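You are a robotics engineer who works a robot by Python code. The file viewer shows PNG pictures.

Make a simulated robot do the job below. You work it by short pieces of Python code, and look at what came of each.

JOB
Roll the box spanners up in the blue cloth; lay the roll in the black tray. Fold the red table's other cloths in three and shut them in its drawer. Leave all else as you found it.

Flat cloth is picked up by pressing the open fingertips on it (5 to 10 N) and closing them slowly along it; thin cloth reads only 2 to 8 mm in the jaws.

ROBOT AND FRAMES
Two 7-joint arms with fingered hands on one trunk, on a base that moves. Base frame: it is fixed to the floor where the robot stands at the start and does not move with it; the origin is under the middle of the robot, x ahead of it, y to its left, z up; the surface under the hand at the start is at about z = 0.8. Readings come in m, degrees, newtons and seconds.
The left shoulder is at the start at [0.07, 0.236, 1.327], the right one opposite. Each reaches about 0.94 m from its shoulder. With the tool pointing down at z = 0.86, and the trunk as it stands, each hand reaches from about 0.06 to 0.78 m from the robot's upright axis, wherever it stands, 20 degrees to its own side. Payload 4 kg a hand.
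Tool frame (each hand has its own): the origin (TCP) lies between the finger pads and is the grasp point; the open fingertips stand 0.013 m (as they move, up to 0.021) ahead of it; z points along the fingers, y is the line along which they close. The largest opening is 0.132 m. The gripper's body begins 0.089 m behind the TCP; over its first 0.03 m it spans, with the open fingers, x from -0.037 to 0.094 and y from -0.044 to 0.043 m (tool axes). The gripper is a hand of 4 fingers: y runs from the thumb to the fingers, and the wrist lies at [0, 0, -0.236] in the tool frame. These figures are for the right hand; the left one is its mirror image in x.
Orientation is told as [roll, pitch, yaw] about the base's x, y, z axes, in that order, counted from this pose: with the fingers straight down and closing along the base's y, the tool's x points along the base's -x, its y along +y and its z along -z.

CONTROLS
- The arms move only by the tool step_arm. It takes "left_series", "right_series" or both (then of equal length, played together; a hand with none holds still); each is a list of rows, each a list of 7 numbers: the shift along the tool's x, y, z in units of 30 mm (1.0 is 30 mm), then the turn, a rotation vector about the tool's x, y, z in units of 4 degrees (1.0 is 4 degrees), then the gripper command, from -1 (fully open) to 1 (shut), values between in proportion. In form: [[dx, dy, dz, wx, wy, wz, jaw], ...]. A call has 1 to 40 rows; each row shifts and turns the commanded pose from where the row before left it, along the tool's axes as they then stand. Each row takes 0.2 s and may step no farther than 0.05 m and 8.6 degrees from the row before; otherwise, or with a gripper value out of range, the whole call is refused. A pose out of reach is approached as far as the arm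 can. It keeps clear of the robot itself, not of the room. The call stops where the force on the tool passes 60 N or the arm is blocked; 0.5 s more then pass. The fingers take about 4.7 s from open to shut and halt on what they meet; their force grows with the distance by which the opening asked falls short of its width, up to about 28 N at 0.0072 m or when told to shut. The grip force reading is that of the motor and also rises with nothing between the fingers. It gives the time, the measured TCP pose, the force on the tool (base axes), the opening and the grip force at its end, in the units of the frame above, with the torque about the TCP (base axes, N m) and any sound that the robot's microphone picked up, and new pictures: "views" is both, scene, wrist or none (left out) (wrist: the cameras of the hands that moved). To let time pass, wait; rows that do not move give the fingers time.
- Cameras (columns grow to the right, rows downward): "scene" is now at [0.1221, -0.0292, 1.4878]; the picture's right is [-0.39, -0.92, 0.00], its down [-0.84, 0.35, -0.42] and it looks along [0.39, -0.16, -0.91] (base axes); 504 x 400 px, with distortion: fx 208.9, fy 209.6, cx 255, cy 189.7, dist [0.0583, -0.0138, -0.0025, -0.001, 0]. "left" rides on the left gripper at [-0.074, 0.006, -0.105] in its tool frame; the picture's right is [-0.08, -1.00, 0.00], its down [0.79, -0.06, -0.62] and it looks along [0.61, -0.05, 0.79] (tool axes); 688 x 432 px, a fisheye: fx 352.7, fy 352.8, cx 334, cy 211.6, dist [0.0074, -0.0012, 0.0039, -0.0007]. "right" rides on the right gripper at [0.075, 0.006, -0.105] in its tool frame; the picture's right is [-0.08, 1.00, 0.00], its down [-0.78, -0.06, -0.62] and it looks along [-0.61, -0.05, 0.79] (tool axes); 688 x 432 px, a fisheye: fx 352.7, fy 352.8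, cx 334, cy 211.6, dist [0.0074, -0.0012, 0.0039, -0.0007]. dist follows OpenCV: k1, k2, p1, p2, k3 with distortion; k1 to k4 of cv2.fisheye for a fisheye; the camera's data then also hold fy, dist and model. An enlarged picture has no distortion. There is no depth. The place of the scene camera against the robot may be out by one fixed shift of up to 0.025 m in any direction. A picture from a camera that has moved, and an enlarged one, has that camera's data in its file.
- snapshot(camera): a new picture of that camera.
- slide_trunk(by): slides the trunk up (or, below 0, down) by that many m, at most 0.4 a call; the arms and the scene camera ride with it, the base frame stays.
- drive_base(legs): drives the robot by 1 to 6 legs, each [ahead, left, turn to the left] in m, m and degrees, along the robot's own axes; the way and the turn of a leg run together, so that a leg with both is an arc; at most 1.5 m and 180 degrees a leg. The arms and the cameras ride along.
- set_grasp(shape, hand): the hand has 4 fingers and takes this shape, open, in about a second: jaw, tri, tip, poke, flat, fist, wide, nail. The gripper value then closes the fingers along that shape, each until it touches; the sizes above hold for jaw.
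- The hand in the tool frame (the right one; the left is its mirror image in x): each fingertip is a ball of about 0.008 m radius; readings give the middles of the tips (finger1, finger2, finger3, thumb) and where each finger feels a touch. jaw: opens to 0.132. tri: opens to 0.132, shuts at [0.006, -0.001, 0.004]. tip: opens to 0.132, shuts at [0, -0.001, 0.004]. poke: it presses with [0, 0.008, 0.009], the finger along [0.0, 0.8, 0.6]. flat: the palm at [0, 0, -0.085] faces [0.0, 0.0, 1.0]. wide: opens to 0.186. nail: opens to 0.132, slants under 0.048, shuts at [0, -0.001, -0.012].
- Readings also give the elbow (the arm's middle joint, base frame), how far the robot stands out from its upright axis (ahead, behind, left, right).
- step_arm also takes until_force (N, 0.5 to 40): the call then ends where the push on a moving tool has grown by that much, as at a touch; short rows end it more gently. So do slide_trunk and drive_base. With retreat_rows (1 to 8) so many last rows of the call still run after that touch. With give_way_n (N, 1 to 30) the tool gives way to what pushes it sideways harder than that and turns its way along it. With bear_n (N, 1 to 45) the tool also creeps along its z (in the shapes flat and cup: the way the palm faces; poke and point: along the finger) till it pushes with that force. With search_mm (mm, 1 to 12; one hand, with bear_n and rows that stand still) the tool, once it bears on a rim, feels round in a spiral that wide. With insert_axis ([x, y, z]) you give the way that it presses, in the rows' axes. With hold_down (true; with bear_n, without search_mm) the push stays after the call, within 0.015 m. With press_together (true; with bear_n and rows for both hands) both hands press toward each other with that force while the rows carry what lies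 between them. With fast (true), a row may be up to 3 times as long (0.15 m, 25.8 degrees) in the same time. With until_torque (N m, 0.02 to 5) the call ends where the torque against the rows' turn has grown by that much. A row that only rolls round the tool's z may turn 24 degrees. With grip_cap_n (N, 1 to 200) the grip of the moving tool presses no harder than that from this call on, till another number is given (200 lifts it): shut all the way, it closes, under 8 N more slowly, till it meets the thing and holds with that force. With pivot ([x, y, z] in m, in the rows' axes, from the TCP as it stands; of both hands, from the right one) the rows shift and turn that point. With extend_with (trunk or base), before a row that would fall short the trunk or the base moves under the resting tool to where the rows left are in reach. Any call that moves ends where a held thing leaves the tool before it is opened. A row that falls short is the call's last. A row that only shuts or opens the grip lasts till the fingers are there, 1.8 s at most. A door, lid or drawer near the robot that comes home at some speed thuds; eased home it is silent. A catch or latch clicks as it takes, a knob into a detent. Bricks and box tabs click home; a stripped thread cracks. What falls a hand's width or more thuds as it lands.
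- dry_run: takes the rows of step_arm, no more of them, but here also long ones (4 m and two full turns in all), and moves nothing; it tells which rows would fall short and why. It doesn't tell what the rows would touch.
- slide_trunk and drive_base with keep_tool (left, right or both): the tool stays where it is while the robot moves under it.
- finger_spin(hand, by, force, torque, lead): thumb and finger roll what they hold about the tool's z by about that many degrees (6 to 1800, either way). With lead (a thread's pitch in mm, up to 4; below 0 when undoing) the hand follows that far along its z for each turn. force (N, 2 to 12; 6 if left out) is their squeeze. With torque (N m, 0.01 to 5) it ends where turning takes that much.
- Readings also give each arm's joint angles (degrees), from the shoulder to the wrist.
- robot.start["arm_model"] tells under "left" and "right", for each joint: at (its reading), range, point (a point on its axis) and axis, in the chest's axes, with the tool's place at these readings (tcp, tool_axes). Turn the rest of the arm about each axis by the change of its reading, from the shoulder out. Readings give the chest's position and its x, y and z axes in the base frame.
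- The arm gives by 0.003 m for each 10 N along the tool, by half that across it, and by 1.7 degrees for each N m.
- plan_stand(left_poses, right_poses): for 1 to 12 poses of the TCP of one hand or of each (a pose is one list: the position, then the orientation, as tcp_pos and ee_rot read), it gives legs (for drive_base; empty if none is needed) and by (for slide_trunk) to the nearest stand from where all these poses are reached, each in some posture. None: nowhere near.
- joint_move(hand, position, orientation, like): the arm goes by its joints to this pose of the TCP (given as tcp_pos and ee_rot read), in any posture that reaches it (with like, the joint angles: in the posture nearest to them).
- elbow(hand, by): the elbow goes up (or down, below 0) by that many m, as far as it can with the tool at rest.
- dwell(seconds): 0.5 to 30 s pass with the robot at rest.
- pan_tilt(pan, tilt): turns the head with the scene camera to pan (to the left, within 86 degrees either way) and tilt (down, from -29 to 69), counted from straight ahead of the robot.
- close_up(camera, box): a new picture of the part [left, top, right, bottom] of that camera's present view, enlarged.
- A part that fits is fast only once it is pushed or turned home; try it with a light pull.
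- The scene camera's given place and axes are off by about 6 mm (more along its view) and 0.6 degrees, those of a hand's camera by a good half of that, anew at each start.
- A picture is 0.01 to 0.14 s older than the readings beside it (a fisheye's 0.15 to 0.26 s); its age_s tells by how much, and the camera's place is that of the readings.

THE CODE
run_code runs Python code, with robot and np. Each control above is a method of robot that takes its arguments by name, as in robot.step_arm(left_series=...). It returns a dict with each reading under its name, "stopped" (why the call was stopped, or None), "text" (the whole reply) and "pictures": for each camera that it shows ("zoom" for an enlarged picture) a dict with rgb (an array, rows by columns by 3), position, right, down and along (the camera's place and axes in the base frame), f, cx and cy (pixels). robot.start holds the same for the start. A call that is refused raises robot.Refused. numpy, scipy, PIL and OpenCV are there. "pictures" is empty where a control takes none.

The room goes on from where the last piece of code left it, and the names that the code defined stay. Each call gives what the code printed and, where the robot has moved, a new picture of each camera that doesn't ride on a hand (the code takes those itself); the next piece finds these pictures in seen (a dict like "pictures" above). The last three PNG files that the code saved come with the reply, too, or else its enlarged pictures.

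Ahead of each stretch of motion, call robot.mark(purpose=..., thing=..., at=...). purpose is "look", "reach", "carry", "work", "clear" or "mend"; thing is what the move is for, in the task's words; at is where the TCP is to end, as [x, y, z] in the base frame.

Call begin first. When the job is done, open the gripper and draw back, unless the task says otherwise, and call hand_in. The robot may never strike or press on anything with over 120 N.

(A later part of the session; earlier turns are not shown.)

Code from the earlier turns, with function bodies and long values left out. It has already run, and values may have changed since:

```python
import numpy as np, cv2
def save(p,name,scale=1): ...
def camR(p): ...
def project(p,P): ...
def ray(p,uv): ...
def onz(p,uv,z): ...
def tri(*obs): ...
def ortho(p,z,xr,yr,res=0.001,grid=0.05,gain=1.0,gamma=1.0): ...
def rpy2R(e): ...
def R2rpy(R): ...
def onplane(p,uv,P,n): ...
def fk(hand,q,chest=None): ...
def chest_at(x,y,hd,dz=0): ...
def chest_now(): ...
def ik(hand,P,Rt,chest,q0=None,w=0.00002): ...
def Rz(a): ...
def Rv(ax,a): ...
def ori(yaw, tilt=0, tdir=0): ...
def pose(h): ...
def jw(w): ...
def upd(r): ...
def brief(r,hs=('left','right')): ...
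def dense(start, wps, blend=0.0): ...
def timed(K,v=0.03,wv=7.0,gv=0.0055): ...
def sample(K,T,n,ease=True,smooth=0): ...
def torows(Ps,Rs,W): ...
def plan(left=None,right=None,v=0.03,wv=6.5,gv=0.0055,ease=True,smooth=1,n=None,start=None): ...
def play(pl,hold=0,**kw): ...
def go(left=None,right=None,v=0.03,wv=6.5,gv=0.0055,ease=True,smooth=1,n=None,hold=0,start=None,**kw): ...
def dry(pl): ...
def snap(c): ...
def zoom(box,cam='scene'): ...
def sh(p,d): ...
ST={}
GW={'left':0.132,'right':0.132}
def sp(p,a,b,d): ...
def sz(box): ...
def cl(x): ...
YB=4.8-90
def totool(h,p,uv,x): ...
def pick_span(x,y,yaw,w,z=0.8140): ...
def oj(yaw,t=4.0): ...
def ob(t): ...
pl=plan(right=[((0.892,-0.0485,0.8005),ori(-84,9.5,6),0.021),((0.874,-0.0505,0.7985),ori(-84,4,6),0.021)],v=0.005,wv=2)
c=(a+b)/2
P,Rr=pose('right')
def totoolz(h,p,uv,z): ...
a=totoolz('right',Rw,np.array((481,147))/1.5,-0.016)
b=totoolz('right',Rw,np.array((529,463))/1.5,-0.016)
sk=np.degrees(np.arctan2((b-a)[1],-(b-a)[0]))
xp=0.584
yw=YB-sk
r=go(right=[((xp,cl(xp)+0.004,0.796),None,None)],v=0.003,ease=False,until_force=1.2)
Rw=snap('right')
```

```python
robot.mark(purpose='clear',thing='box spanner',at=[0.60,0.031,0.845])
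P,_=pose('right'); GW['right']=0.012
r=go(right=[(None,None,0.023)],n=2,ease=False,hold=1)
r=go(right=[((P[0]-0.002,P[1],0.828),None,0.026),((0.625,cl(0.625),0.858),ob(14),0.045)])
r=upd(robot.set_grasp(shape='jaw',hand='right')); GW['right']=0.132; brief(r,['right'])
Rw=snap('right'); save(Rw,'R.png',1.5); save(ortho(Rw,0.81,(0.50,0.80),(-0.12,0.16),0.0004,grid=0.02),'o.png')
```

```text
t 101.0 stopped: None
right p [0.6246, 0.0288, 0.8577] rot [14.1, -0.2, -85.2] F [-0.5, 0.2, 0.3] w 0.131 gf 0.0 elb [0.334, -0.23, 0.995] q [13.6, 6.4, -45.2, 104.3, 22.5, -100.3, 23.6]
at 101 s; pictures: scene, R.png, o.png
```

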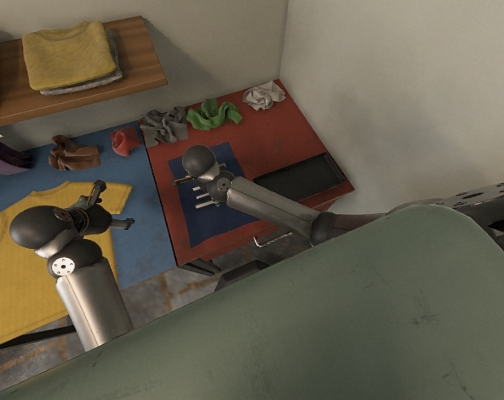

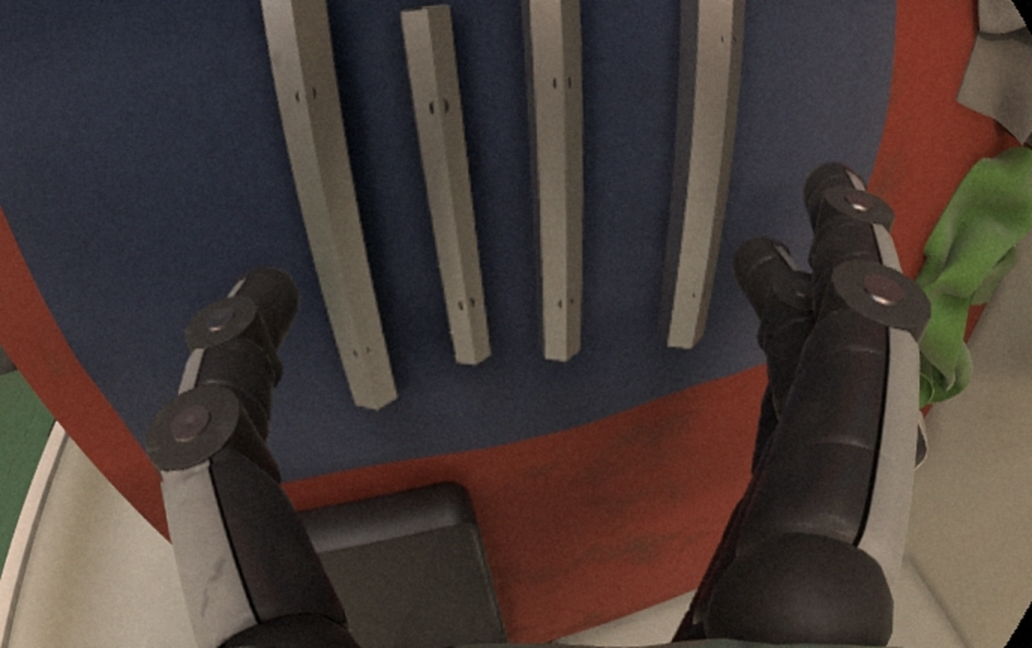

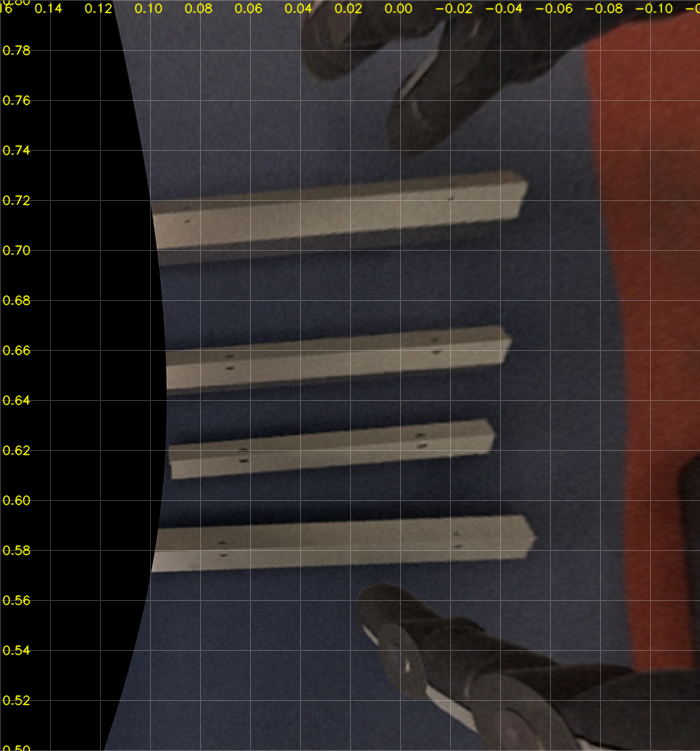

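```python
print(ST['right_fingertips'])
def tcp_from_tip(tipP,Rr,tip): return np.array(tipP)-Rr@np.array(tip)
TH=[0,-0.0755,0.0038]
def thp(x,z,t): 
    Rr=ob(t); return (tcp_from_tip((x,cl(x)+0.003,z),Rr,TH),Rr,0.132)
robot.mark(purpose='work',thing='box spanners',at=[0.665,cl(0.665),0.818])
r=go(right=[thp(0.558,0.828,13),thp(0.559,0.8155,12)],n=4); brief(r,['right'])
r=go(right=[thp(0.575,0.814,10),thp(0.586,0.8135,6.5),thp(0.591,0.8135,1)],v=0.005,wv=2.5,until_force=4); brief(r,['right'])
Rw=snap('right'); save(Rw,'R.png',1.5)
```

```text
[[0.0229, 0.0761, 0.0048], [0.0, 0.0735, 0.0048], [-0.0228, 0.0739, 0.0048], [0.0004, -0.0735, 0.0039]]
t 102.3 stopped: None
right p [0.632, 0.0317, 0.8347] rot [12.1, 0.4, -85.2] F [-0.1, 0.1, 0.5] w 0.1314 gf 0.0 elb [0.3269, -0.2117, 0.9929] q [12.4, 3.2, -41.6, 99.3, 21.9, -97.5, 20.3]
  | right joints allow a turn about the tool's z of: [190.0, -180.0]
t 105.0 stopped: None
right p [0.6657, 0.0359, 0.8193] rot [0.5, 0.0, -85.0] F [-0.6, -0.1, 0.4] w 0.1314 gf 0.0 elb [0.3619, -0.1549, 1.012] q [19.0, -6.6, -30.3, 82.3, 18.4, -102.0, 12.8]
  | right_touch: [-, -, -, [-0.0002, -0.0671, 0.0092]]
  | right joints allow a turn about the tool's z of: [200.0, -40.0]
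at 105 s; pictures: scene, R.png
```

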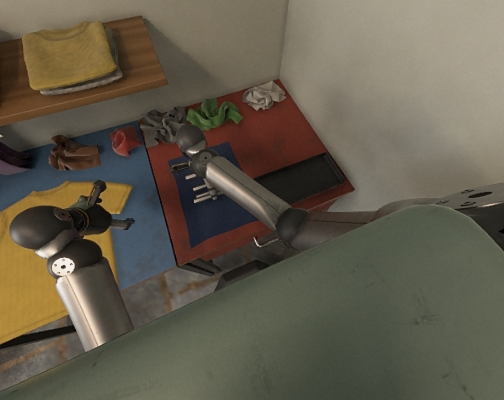

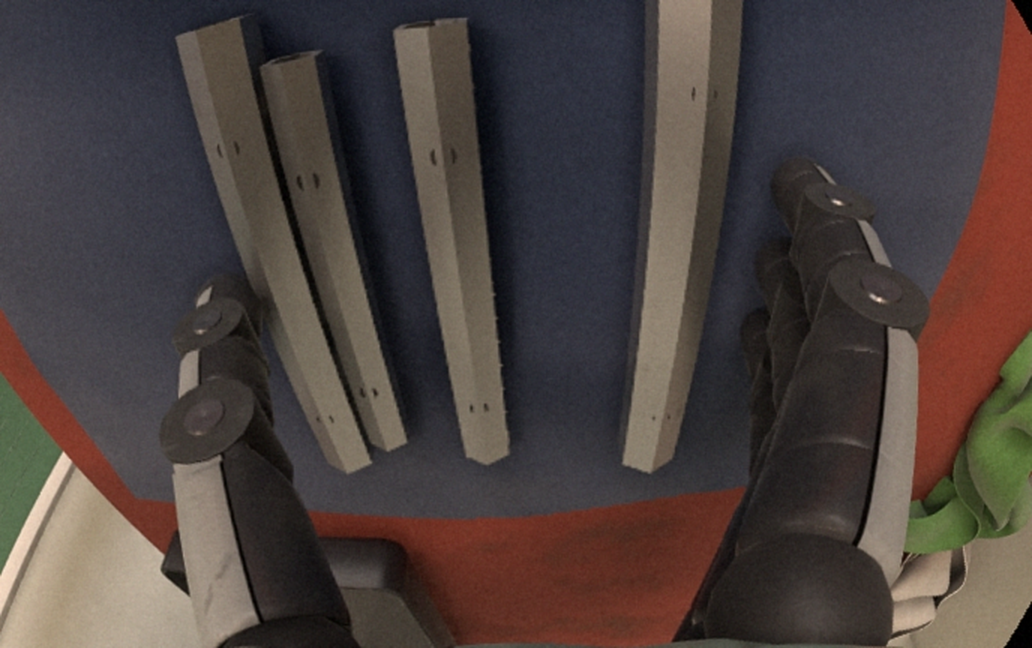

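```python
r=go(right=[((0.694,cl(0.694)+0.003,0.818),ob(1),0.060)],gv=0.0045,ease=False,hold=2,grip_cap_n=5,until_force=5); brief(r,['right'])
Rw=snap('right'); save(Rw,'R.png',1.5)
```

```text
t 109.3 stopped: None
right p [0.695, 0.0373, 0.8179] rot [0.9, -0.2, -85.0] F [-0.7, 0.1, 0.3] w 0.113 gf 5.1 elb [0.382, -0.1429, 1.0239] q [22.8, -8.4, -27.8, 75.9, 17.5, -99.5, 11.7]
  | left_mean force: [-1.46, -0.65, -0.48]
  | right_mean force: [-0.58, 0.01, 0.46]
  | right_touch: [-, -, -, [-0.0022, -0.0539, 0.0095]]
  | right joints allow a turn about the tool's z of: [130.0, -60.0]
at 109 s; pictures: scene, R.png
```

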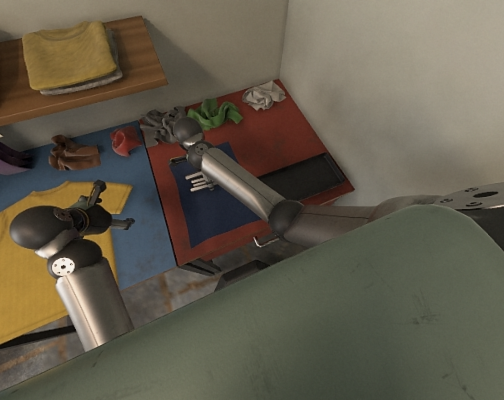

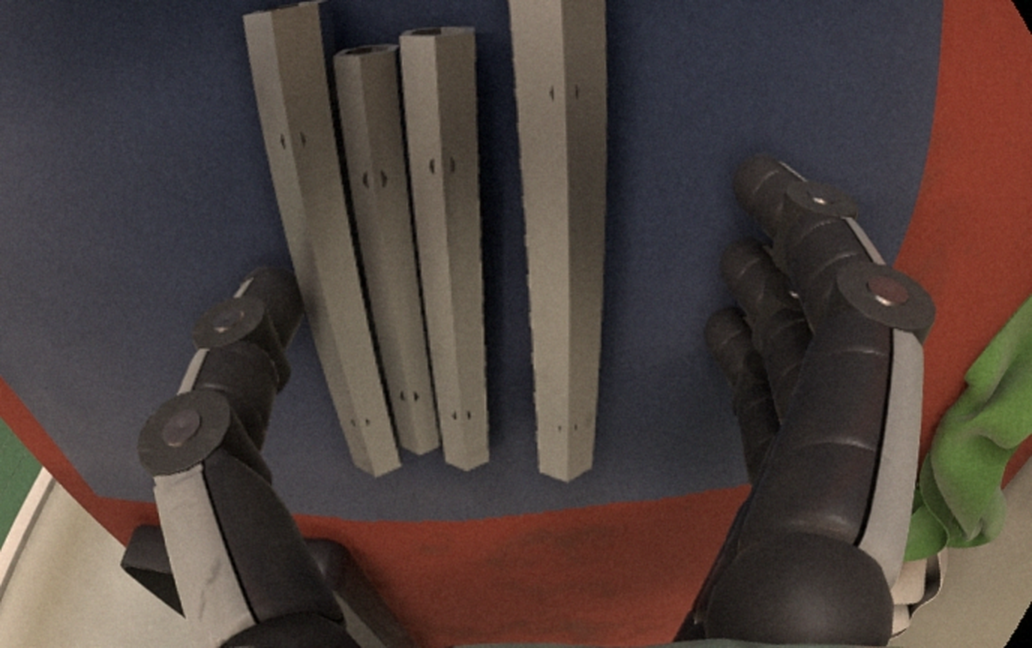

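```python
GW['right']=0.113
r=go(right=[((0.692,cl(0.692)+0.003,0.818),ob(1),0.061)],gv=0.0055,ease=False,hold=2,grip_cap_n=15); brief(r,['right']); print(r['right_fingertips'])
Rw=snap('right'); save(Rw,'R.png',1.5)
```

```text
t 117.7 stopped: None
right p [0.6927, 0.0379, 0.8183] rot [1.3, -0.1, -85.3] F [0.8, 0.0, 1.2] w 0.0634 gf 0.1 elb [0.379, -0.1438, 1.0219] q [22.3, -8.2, -28.2, 76.8, 17.7, -99.5, 12.0]
  | left_mean force: [-1.53, -0.63, -0.48]
  | right_mean force: [0.77, 0.08, 1.12]
  | right_touch: [[0.0225, 0.0345, 0.0092], [0.0001, 0.0327, 0.009], [-0.0224, 0.0337, 0.0089], [-0.0001, -0.0341, 0.0084]]
  | right joints allow a turn about the tool's z of: [210.0, -50.0]
[[0.0237, 0.0397, 0.0063], [0.0007, 0.0397, 0.0051], [-0.0223, 0.0389, 0.0042], [-0.0004, -0.041, 0.0046]]
at 118 s; pictures: scene, R.png
```

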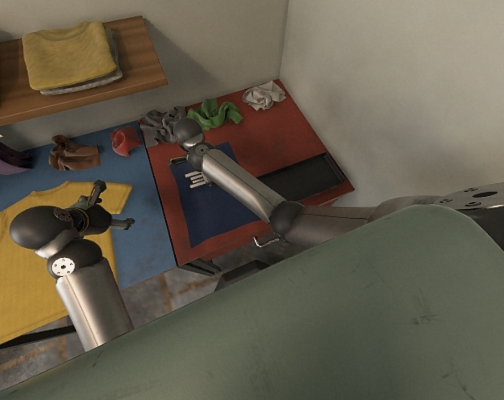

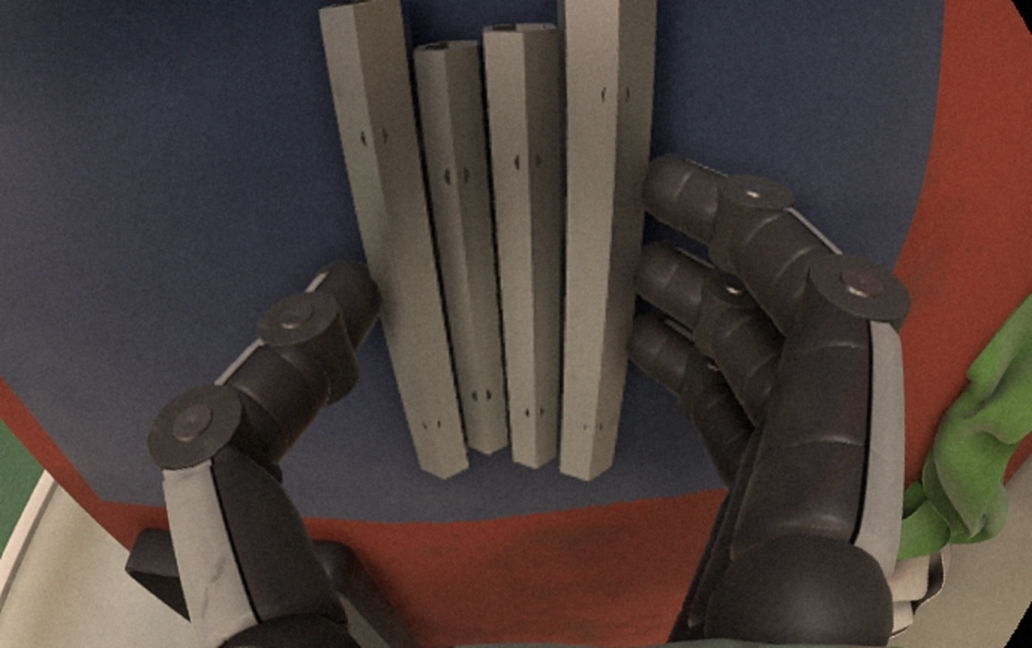

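```python
GW['right']=0.063
for yl,yr,yawl,yawr in [(0.148,-0.055,-83,-87),(0.150,-0.058,-75,-80)]:
    pl=plan(left=[((0.70,0.20,0.86),ori(-70,18,5),0.05),((0.775,yl,0.835),ori(yawl,14,5),0.04),((0.779,yl,0.816),ori(yawl,4,5),0.04)],
        right=[((0.692,0.036,0.845),ob(4),0.07),((0.792,yr,0.84),ori(yawr,10,5),0.04),((0.794,yr,0.816),ori(yawr,4,5),0.04)])
    print(dry(pl))
```

```text
every row is in reach
left fingertips at the last pose, as now bent (base frame): [[0.832, 0.131, 0.814], [0.829, 0.154, 0.814], [0.826, 0.177, 0.814], [0.728, 0.141, 0.808]]
right fingertips at the last pose, as now bent (base frame): [[0.832, -0.031, 0.813], [0.833, -0.054, 0.813], [0.834, -0.077, 0.813], [0.753, -0.058, 0.809]]
every row is in reach
left fingertips at the last pose, as now bent (base frame): [[0.834, 0.14, 0.814], [0.828, 0.162, 0.814], [0.822, 0.185, 0.814], [0.73, 0.136, 0.808]]
right fingertips at the last pose, as now bent (base frame): [[0.829, -0.03, 0.812], [0.833, -0.052, 0.813], [0.836, -0.075, 0.813], [0.753, -0.066, 0.809]]
at 118 s; pictures: scene
```

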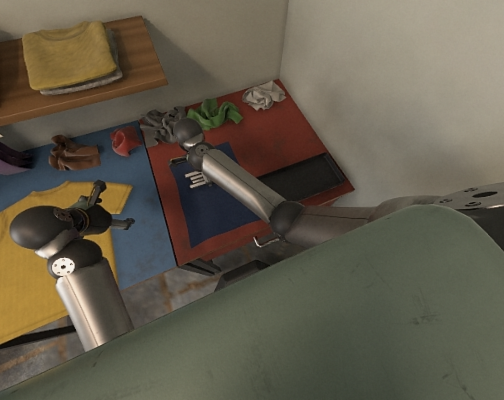

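```python
lib3=r'''
UX=np.array([np.cos(np.radians(5.5)),np.sin(np.radians(5.5)),0]); UY=np.array([-UX[1],UX[0],0])
def balls(h,P,Rr):
    s=1 if h=='right' else -1
    L=[((s*0.075,0.006,-0.105),0.022),((s*0.05,0.006,-0.115),0.022),((0,0,-0.11),0.047),((0,0,-0.17),0.035),((0,0,-0.232),0.043),((0,0,-0.05),0.04)]
    return [(P+Rr@np.array(c),r) for c,r in L]
def shelf_d(c):
    d=c-np.array([0.80,0.053,0]); a=d@UX; b=d@UY
    return np.linalg.norm([max(-a,0),max(-b,0),max(1.103-c[2],c[2]-1.128,0)])
def wall_d(c):
    return min((c-np.array([0.704,-0.444,0]))@UY, -(c-np.array([1.055,0.08,0]))@UX)
def check(pl):
    n=len(next(iter(pl.values()))[0]); ms=mw=mh=9
    for i in range(n):
        B={h:(balls(h,pl[h][0][i],pl[h][1][i]) if h in pl else balls(h,*pose(h))) for h in('left','right')}
        for h in pl:
            for c,r in B[h]: ms=min(ms,shelf_d(c)-r); mw=min(mw,wall_d(c)-r)
        for c,r in B['left']:
            for d,s in B['right']: mh=min(mh,np.linalg.norm(c-d)-r-s)
    print('rows',n-1,'clear: shelf %.3f wall %.3f hands %.3f'%(ms,mw,mh)); return ms,mw,mh
'''
open('lib3.py','w').write(lib3); exec(lib3)
robot.mark(purpose='clear',thing='box spanners',at=[0.692,0.036,0.845])
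r=go(right=[((0.692,0.037,0.822),ob(1),0.073)],n=1,ease=False,grip_cap_n=200)
robot.mark(purpose='reach',thing='blue cloth, far corners',at=[0.79,-0.062,0.817])
pl=plan(left=[((0.66,0.26,0.885),ori(-62,20,5),0.06),((0.75,0.17,0.85),ori(-79,16,5),0.044),((0.772,0.152,0.834),ori(-81,13,5),0.04)],
        right=[((0.693,0.035,0.846),ob(4),0.072),((0.77,-0.05,0.848),ori(-85,9,5),0.05),((0.79,-0.062,0.836),ori(-85,7,5),0.04)])
check(pl); r=play(pl); brief(r)
Lw=snap('left');Rw=snap('right')
a=ortho(Lw,0.8005,(0.68,0.88),(0.04,0.24),0.0004,grid=0.02); b=ortho(Rw,0.8005,(0.68,0.88),(-0.15,0.05),0.0004,grid=0.02); save(np.hstack([a,b]),'o.png')
save(np.hstack([Lw['rgb'],Rw['rgb']]),'w.png')
```

```text
rows 13 clear: shelf 0.040 wall 0.243 hands 0.022
t 121.6 stopped: None
left p [0.7722, 0.1514, 0.8337] rot [12.9, -0.9, -81.1] F [-1.0, -0.3, -0.6] w 0.04 gf 0.1 elb [0.3669, 0.2279, 1.0289] q [25.7, -4.2, -18.1, 75.3, 1.2, -88.4, 21.2]
right p [0.7902, -0.0629, 0.8353] rot [6.7, 0.1, -85.2] F [-0.1, 0.3, 0.6] w 0.0396 gf 0.1 elb [0.417, -0.1692, 1.0379] q [28.4, -4.7, -13.7, 71.7, 12.7, -93.7, 2.2]
  | left joints allow a turn about the tool's z of: [340.0, -110.0]
  | right joints allow a turn about the tool's z of: [150.0, -330.0]
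at 122 s; pictures: scene, o.png, w.png
```

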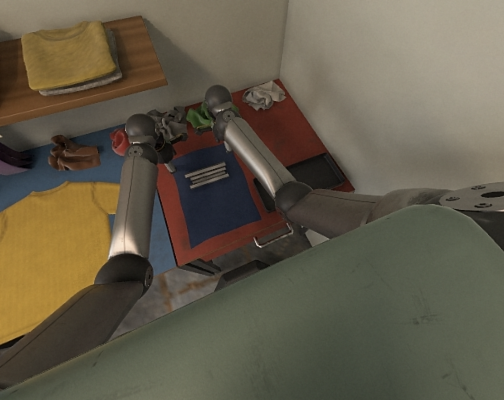

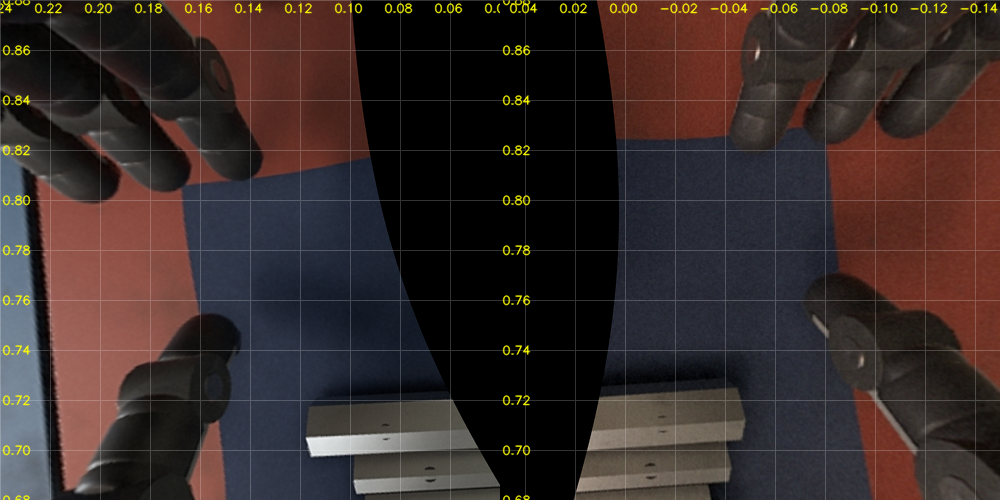

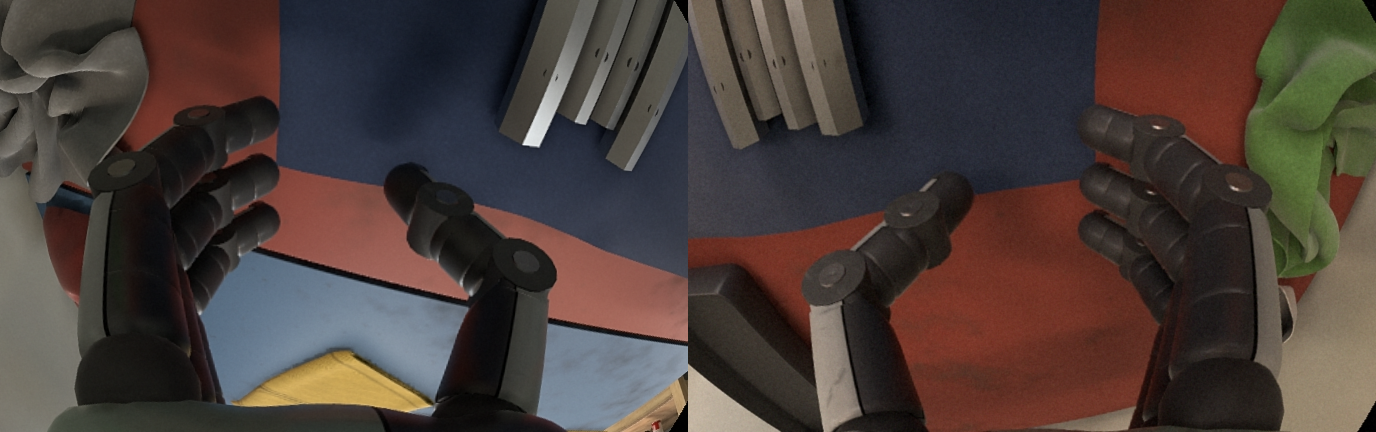

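```python
pl=plan(left=[((0.7745,0.146,0.822),ori(-81,4,5),0.04),((0.7755,0.1455,0.8165),ori(-81,0.7,5),0.04)],
        right=[((0.794,-0.064,0.8165),ori(-85,0.5,5),0.04)],n=5)
check(pl); r=play(pl); brief(r)
robot.mark(purpose='work',thing='blue cloth, far corners',at=[0.774,-0.066,0.815])
def pinch_rows(w0,keep=0.0,step=0.005,pre=3,post=2):
    # keep=+1: thumb stays, -1: fingers stay, 0: both move
    n=int(np.ceil(w0/step)); ws=np.linspace(w0,0,n+1)
    rows=[[0,0,0,0,0,0,jw(w0)]]*pre
    for a,b in zip(ws[:-1],ws[1:]): rows.append([0,-keep*(a-b)/2/0.03+1e-4,0,0,0,0,jw(b)])
    return rows+[[0,0,0,0,0,0,1]]*post
rows=pinch_rows(0.04,1,pre=5)
r=upd(robot.step_arm(left_series=rows,right_series=rows,bear_n=6)); GW.update(left=0,right=0); brief(r)
Lw=snap('left');Rw=snap('right'); save(np.hstack([Lw['rgb'],Rw['rgb']]),'w.png',1.3)
```

```text
rows 5 clear: shelf 0.014 wall 0.226 hands 0.017
t 123.7 stopped: None
left p [0.776, 0.1465, 0.8158] rot [0.8, -0.1, -81.0] F [-0.3, -0.1, -0.4] w 0.04 gf 0.1 elb [0.4141, 0.2081, 1.0651] q [35.0, -8.6, -12.4, 57.4, 0.0, -92.4, 18.9]
right p [0.7945, -0.0647, 0.8162] rot [0.8, 0.1, -84.8] F [0.2, -0.1, 0.3] w 0.0396 gf 0.1 elb [0.441, -0.159, 1.057] q [33.4, -6.2, -10.9, 60.8, 11.3, -93.8, 1.2]
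  | left joints allow a turn about the tool's z of: [330.0, -120.0]
  | right joints allow a turn about the tool's z of: [160.0, -330.0]
t 127.4 stopped: None
left p [0.7576, 0.1424, 0.8119] rot [1.1, -0.1, -81.1] F [-0.4, -1.3, 10.6] w 0.0 gf 28.6 elb [0.3968, 0.2088, 1.0509] q [31.5, -8.2, -13.7, 62.3, 0.3, -93.6, 19.4]
right p [0.7756, -0.0652, 0.8141] rot [1.3, 0.1, -84.7] F [1.5, 1.4, 7.5] w 0.004 gf 28.0 elb [0.4233, -0.1653, 1.043] q [29.6, -5.5, -12.1, 66.3, 11.8, -95.0, 1.4]
  | left_mean force: [1.04, -0.6, 10.49]
  | right_mean force: [1.45, 1.21, 7.85]
  | left joints allow a turn about the tool's z of: [340.0, -120.0]
  | right joints allow a turn about the tool's z of: [160.0, -330.0]
at 128 s; pictures: scene, w.png
```

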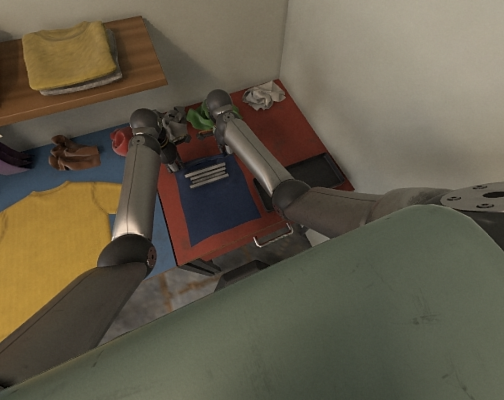

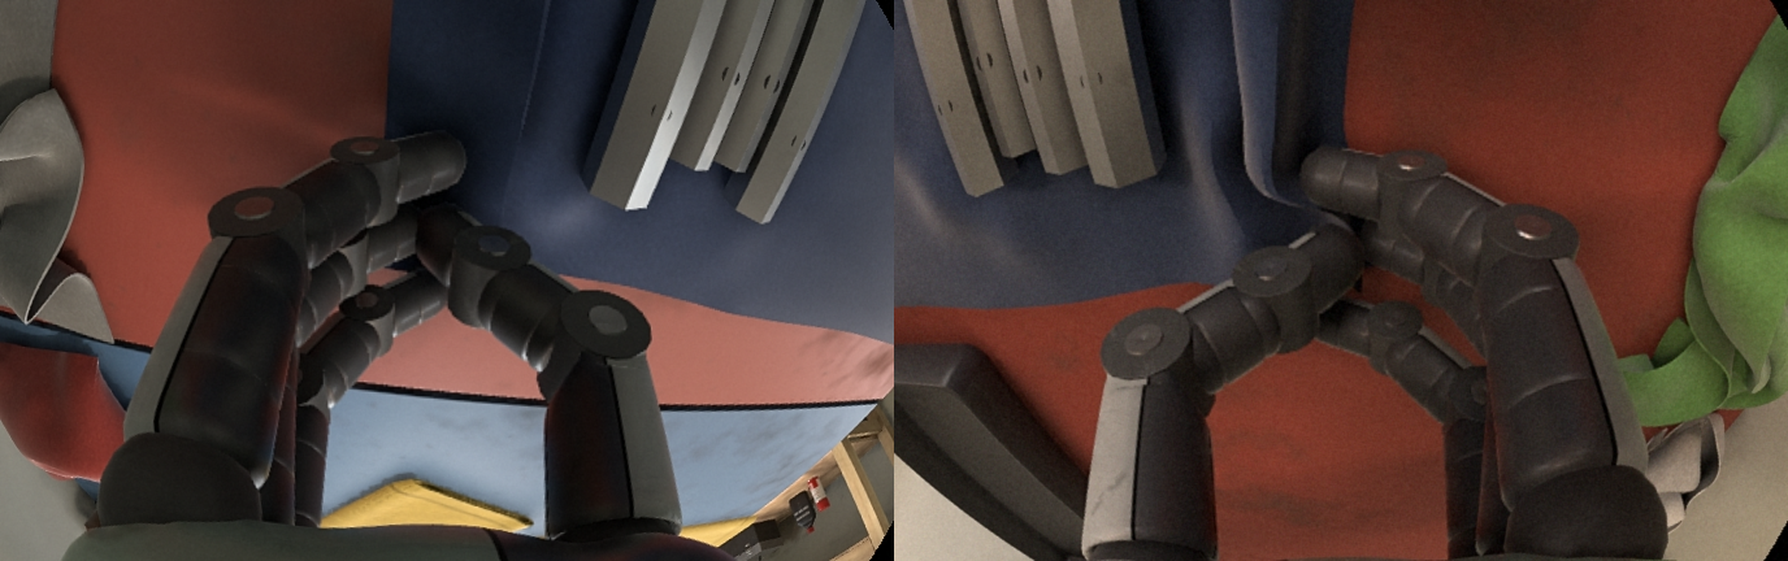

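```python
print(ST['left_fingertips'],ST['right_fingertips'],ST['left_gripper_width'])
a=zoom([260,70,460,270],'left'); b=zoom([240,70,440,270],'right')
def br(im,g=0.6): return ((im/255.)**g*255).astype(np.uint8)
save(np.hstack([br(a['rgb']),br(b['rgb'])]),'w.png',1.2)
Z1=sz([150,125,260,215]); save(br(Z1['rgb']),'z.png',2)
```

```text
[[-0.0228, -0.0026, 0.0031], [0.0002, 0.0095, 0.0065], [0.0228, -0.0043, 0.003], [0.0003, -0.0021, 0.0016]] [[0.0229, 0.0015, 0.0017], [0.0, 0.0153, 0.0064], [-0.0228, -0.0032, -0.0003], [0.0002, -0.0006, -0.0018]] 0.0
at 131 s; pictures: w.png, z.png
```

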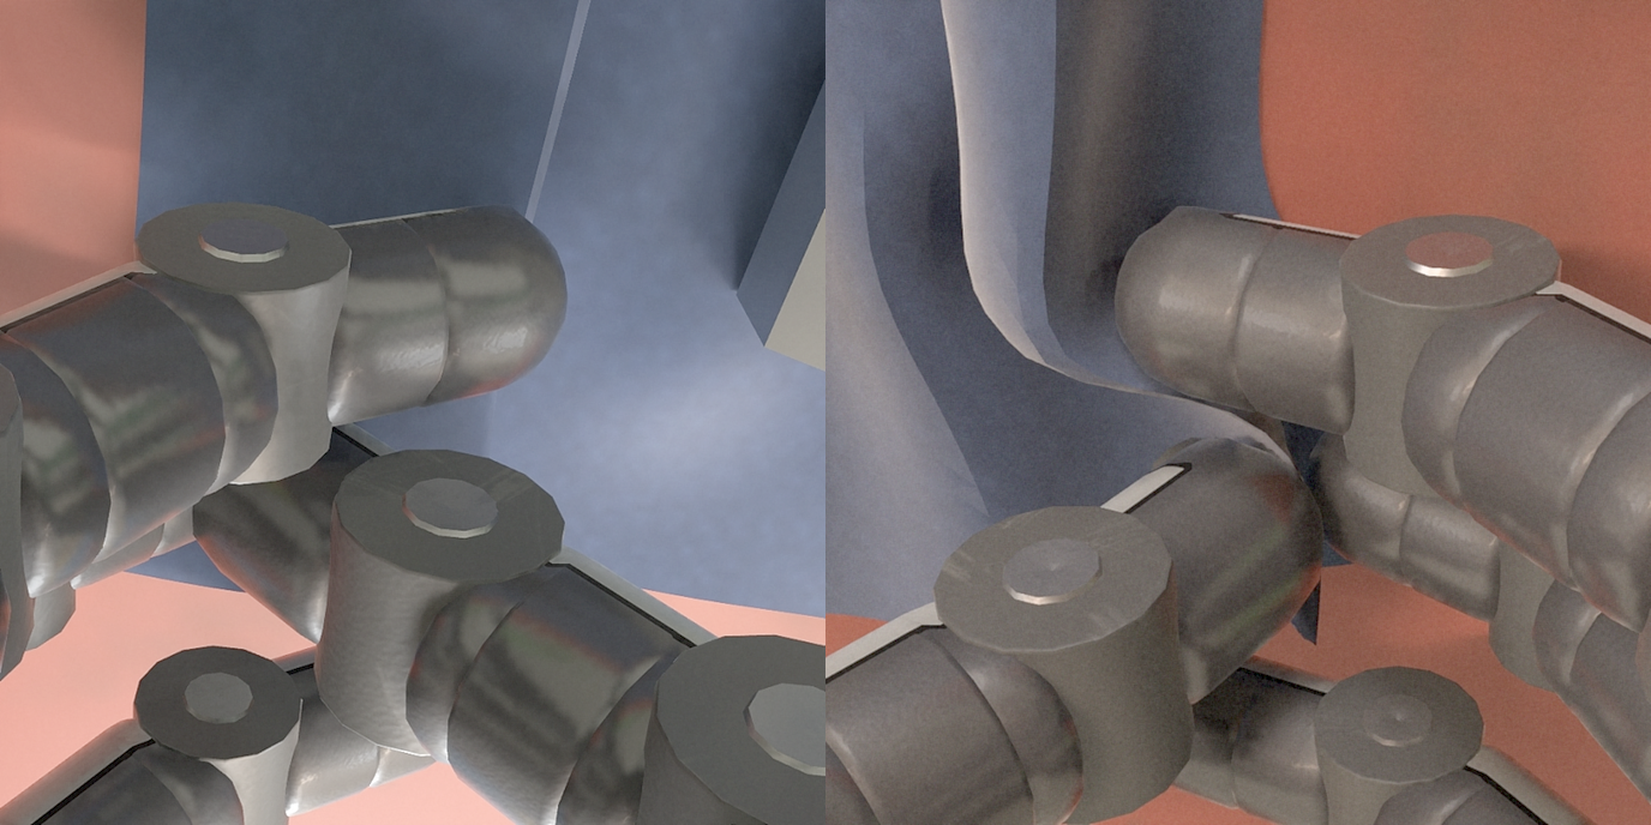

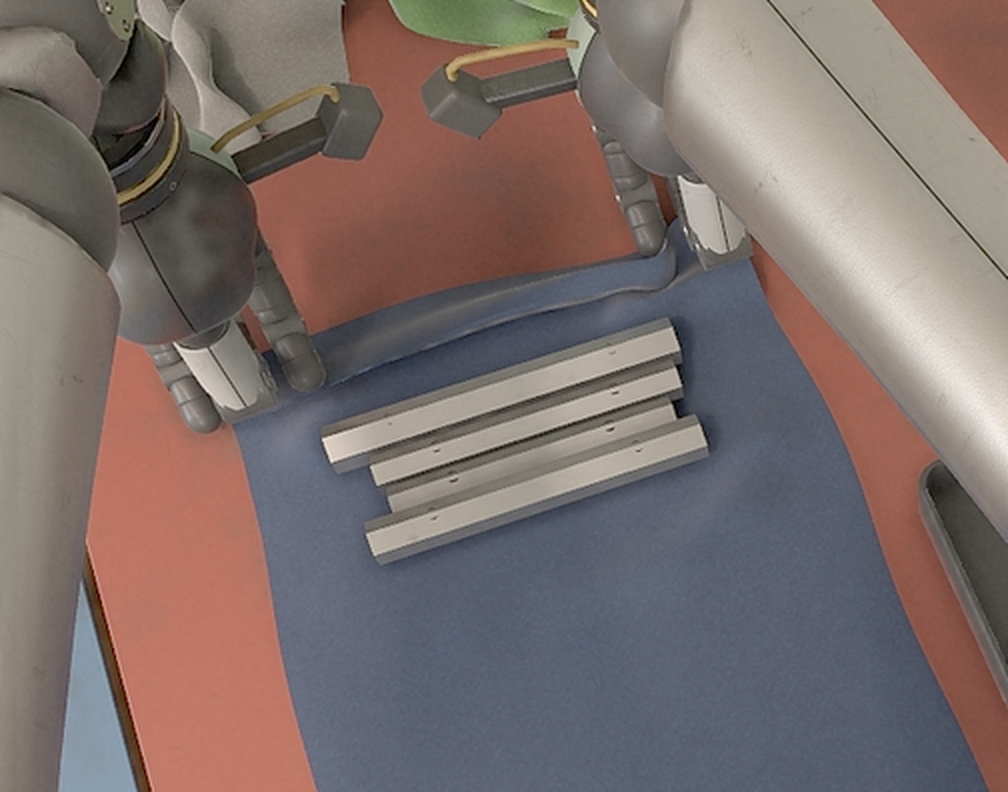

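```python
robot.mark(purpose='mend',thing='blue cloth, far left corner',at=[0.752,0.138,0.813])
r=go(left=[((0.7576,0.1424,0.822),None,0.0),((0.753,0.139,0.824),None,0.04)],n=3,ease=False,hold=0)
r=upd(robot.step_arm(left_series=[[0,0,0,0,0,0,jw(0.04)]])); brief(r)
Lw=snap('left'); save(np.hstack([br(ortho(Lw,0.801,(0.68,0.84),(0.06,0.22),0.0003,grid=0.02))]),'o.png'); save(br(Lw['rgb']),'w.png',1.5)
```

```text
t 132.3 stopped: None
left p [0.7517, 0.1398, 0.8185] rot [0.7, 0.0, -81.0] F [0.1, -0.1, -0.6] w 0.04 gf 0.3 elb [0.393, 0.2079, 1.048] q [30.6, -8.2, -14.2, 64.9, 0.5, -95.6, 19.7]
right p [0.7751, -0.0653, 0.8144] rot [1.2, 0.1, -84.7] F [-0.7, 0.5, 8.2] w 0.0007 gf 28.0 elb [0.4233, -0.1653, 1.043] q [29.5, -5.5, -12.2, 66.6, 11.8, -95.4, 1.5]
  | left_mean force: [0.01, -0.13, -0.61]
  | right_mean force: [-0.59, 0.6, 8.03]
  | left joints allow a turn about the tool's z of: [340.0, -140.0]
at 132 s; pictures: scene, o.png, w.png
```

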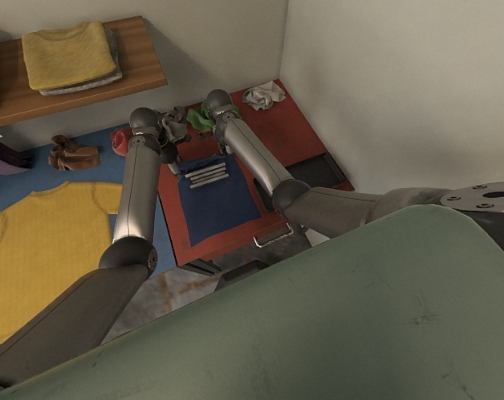

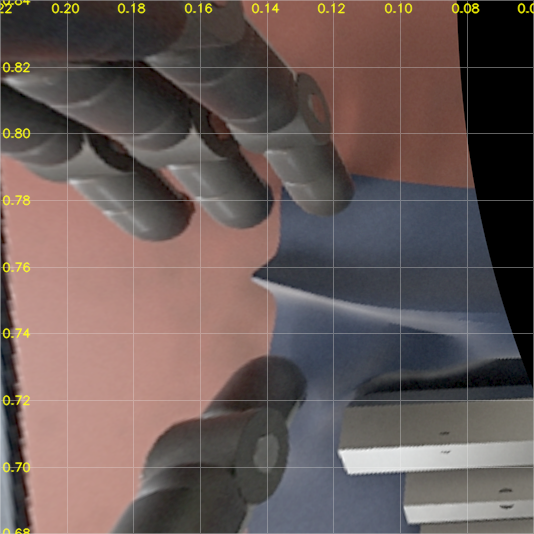

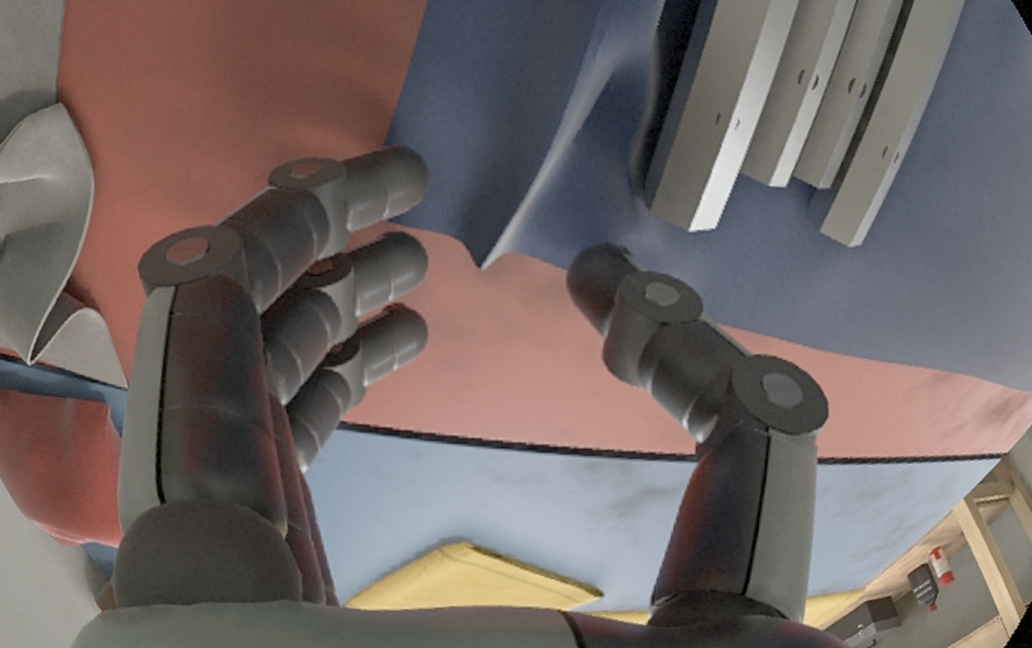

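```python
print(ST['right_fingertips'])
b=zoom([240,70,440,270],'right'); save(br(b['rgb']),'w.png',1.2)
Z1=sz([150,125,260,215]); save(br(Z1['rgb']),'z.png',2)
```

```text
[[0.023, -0.004, -0.0003], [0.0, 0.0162, 0.0066], [-0.0229, -0.0052, -0.0015], [-0.0001, -0.0002, -0.0021]]
at 132 s; pictures: w.png, z.png
```

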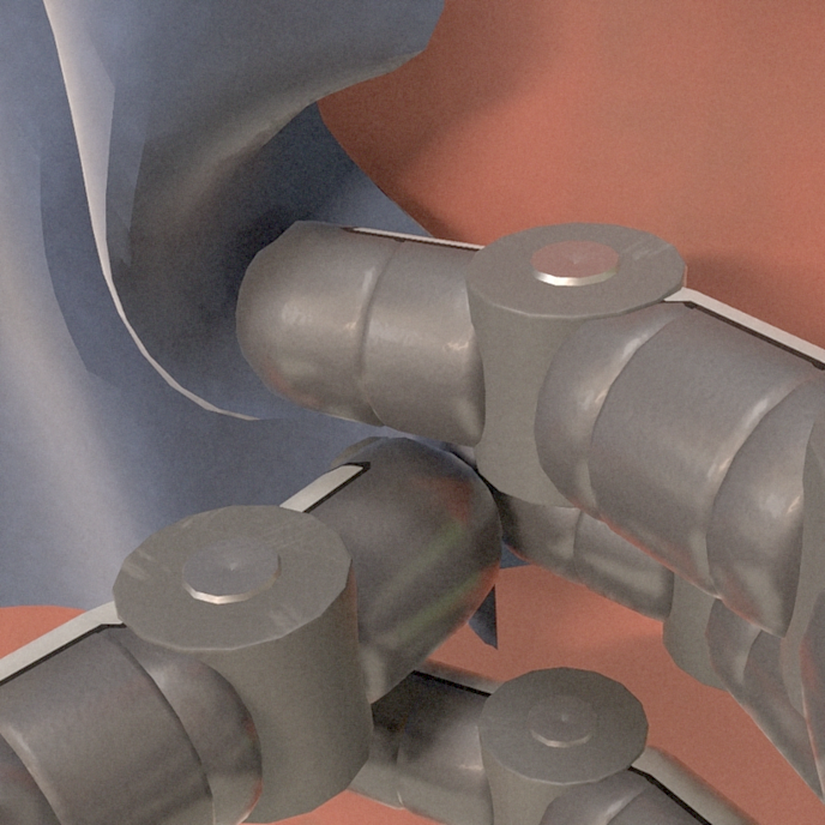

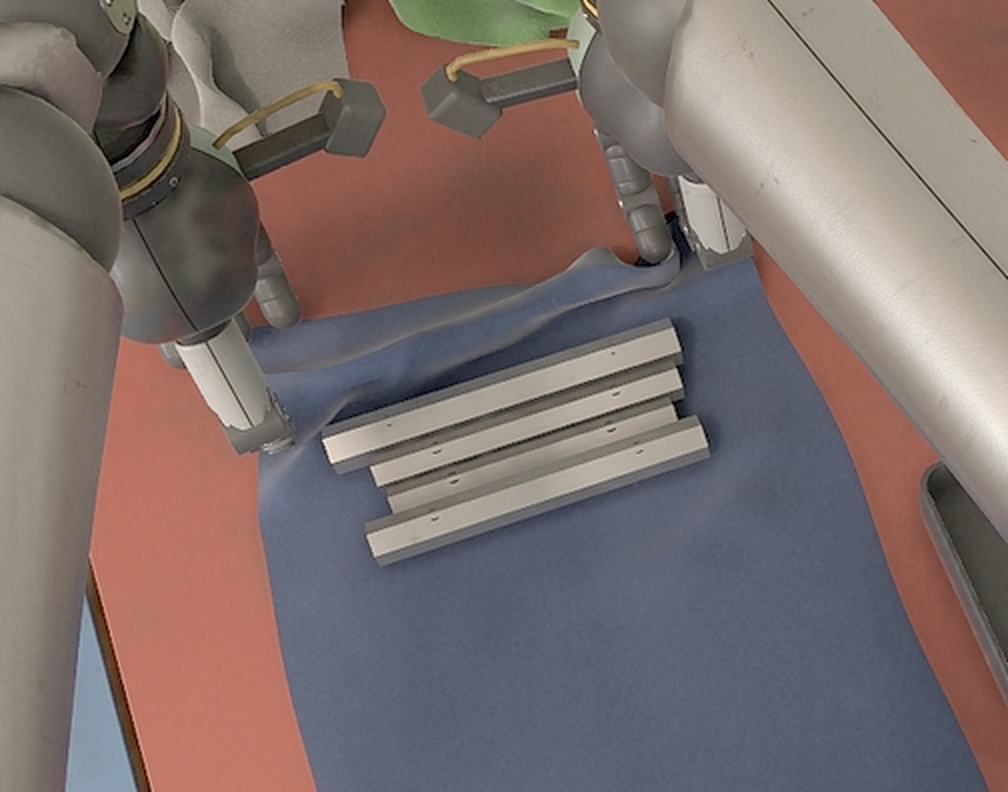

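```python
pl=plan(left=[((0.753,0.134,0.828),ori(-92),0.032),((0.752,0.1215,0.822),ori(-106),0.028),((0.752,0.121,0.814),ori(-106),0.028)],n=6)
check(pl); r=play(pl); brief(r,['left'])
rows=pinch_rows(0.028,0,step=0.004,pre=4,post=1)
r=upd(robot.step_arm(left_series=rows,bear_n=5,grip_cap_n=16)); GW.update(left=0); brief(r,['left'])
def gap(h):
    f=np.array(ST[h+'_fingertips']); return round(float(np.linalg.norm(f[1]-f[3])),4)
print(ST['left_fingertips'],gap('left'),gap('right'))
a=zoom([240,70,460,290],'left'); save(br(a['rgb']),'w.png',1.2)
```

```text
rows 6 clear: shelf 0.017 wall 0.249 hands 0.007
t 134.0 stopped: None
left p [0.7526, 0.1209, 0.8143] rot [-0.1, -0.2, -106.0] F [-0.3, 0.1, -0.3] w 0.0288 gf 0.1 elb [0.4, 0.202, 1.0549] q [32.1, -9.4, -12.8, 61.3, -10.6, -94.7, 5.2]
  | left joints allow a turn about the tool's z of: [310.0, -130.0]
t 137.7 stopped: None
left p [0.7524, 0.1212, 0.8101] rot [0.0, -0.2, -106.0] F [-1.0, -0.9, 5.1] w 0.0079 gf 16.3 elb [0.3998, 0.2029, 1.0547] q [32.1, -9.3, -12.9, 60.6, -10.5, -93.8, 5.2]
  | left_mean force: [-0.49, -0.29, 4.12]
  | right_mean force: [-0.22, 0.91, 8.02]
  | left joints allow a turn about the tool's z of: [310.0, -120.0]
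[[-0.0231, 0.006, 0.0016], [0.0002, 0.0109, 0.0036], [0.0227, 0.0046, 0.0019], [0.0001, -0.0045, 0.0002]] 0.0158 0.0186
at 138 s; pictures: scene, w.png
```

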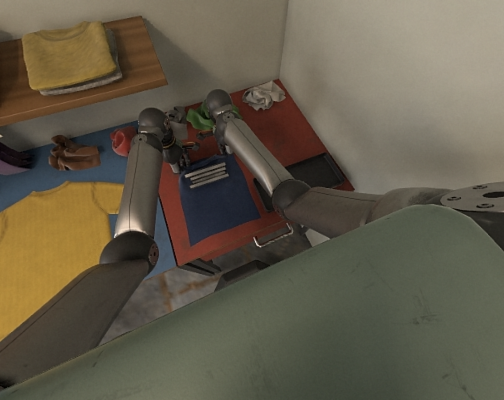

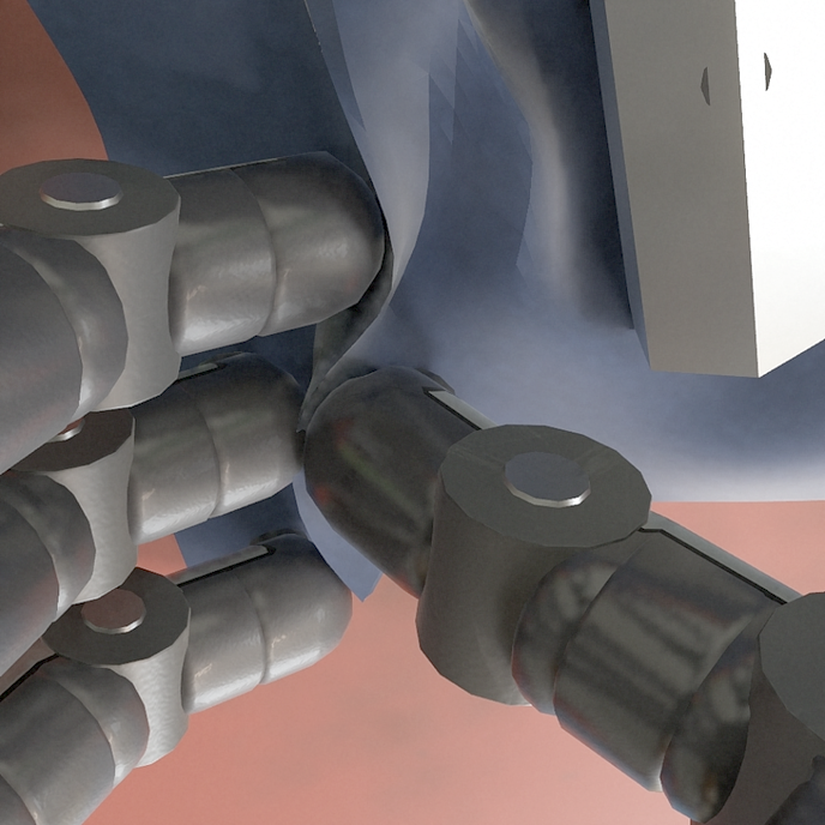

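```python
robot.mark(purpose='work',thing='blue cloth hem over the spanners',at=[0.62,-0.076,0.82])
pl=plan(left=[((0.745,0.124,0.828),ori(-104,6,5),0),((0.73,0.129,0.846),ori(-101,14,5),0),((0.70,0.130,0.855),ori(-98,22,5),0)],
        right=[((0.768,-0.065,0.832),ori(-85,6,5),0),((0.748,-0.067,0.855),ori(-85,14,5),0),((0.712,-0.07,0.867),ori(-85,22,5),0)],v=0.012,wv=4)
check(pl); r=play(pl); brief(r); print(gap('left'),gap('right'))
Lw=snap('left');Rw=snap('right'); save(br(np.hstack([Lw['rgb'],Rw['rgb']])),'w.png',1.3)
Z1=sz([150,125,260,215]); save(br(Z1['rgb']),'z.png',2)
```

```text
rows 10 clear: shelf 0.030 wall 0.248 hands 0.007
t 140.2 stopped: None
left p [0.6984, 0.1276, 0.8529] rot [21.8, 4.8, -97.2] F [-1.3, -4.9, -0.2] w 0.0007 gf 15.6 elb [0.2901, 0.2738, 0.9952] q [12.9, 5.4, -29.2, 99.1, -3.7, -88.1, 20.1]
right p [0.7118, -0.069, 0.864] rot [21.3, 0.2, -85.0] F [-0.1, 4.8, -0.2] w 0.0 gf 28.5 elb [0.317, -0.235, 0.9902] q [9.5, 5.6, -24.4, 103.7, 16.8, -90.5, 8.4]
  | left joints allow a turn about the tool's z of: [270.0, -180.0]
  | right joints allow a turn about the tool's z of: [210.0, -260.0]
0.0156 0.0173
at 141 s; pictures: scene, w.png, z.png
```

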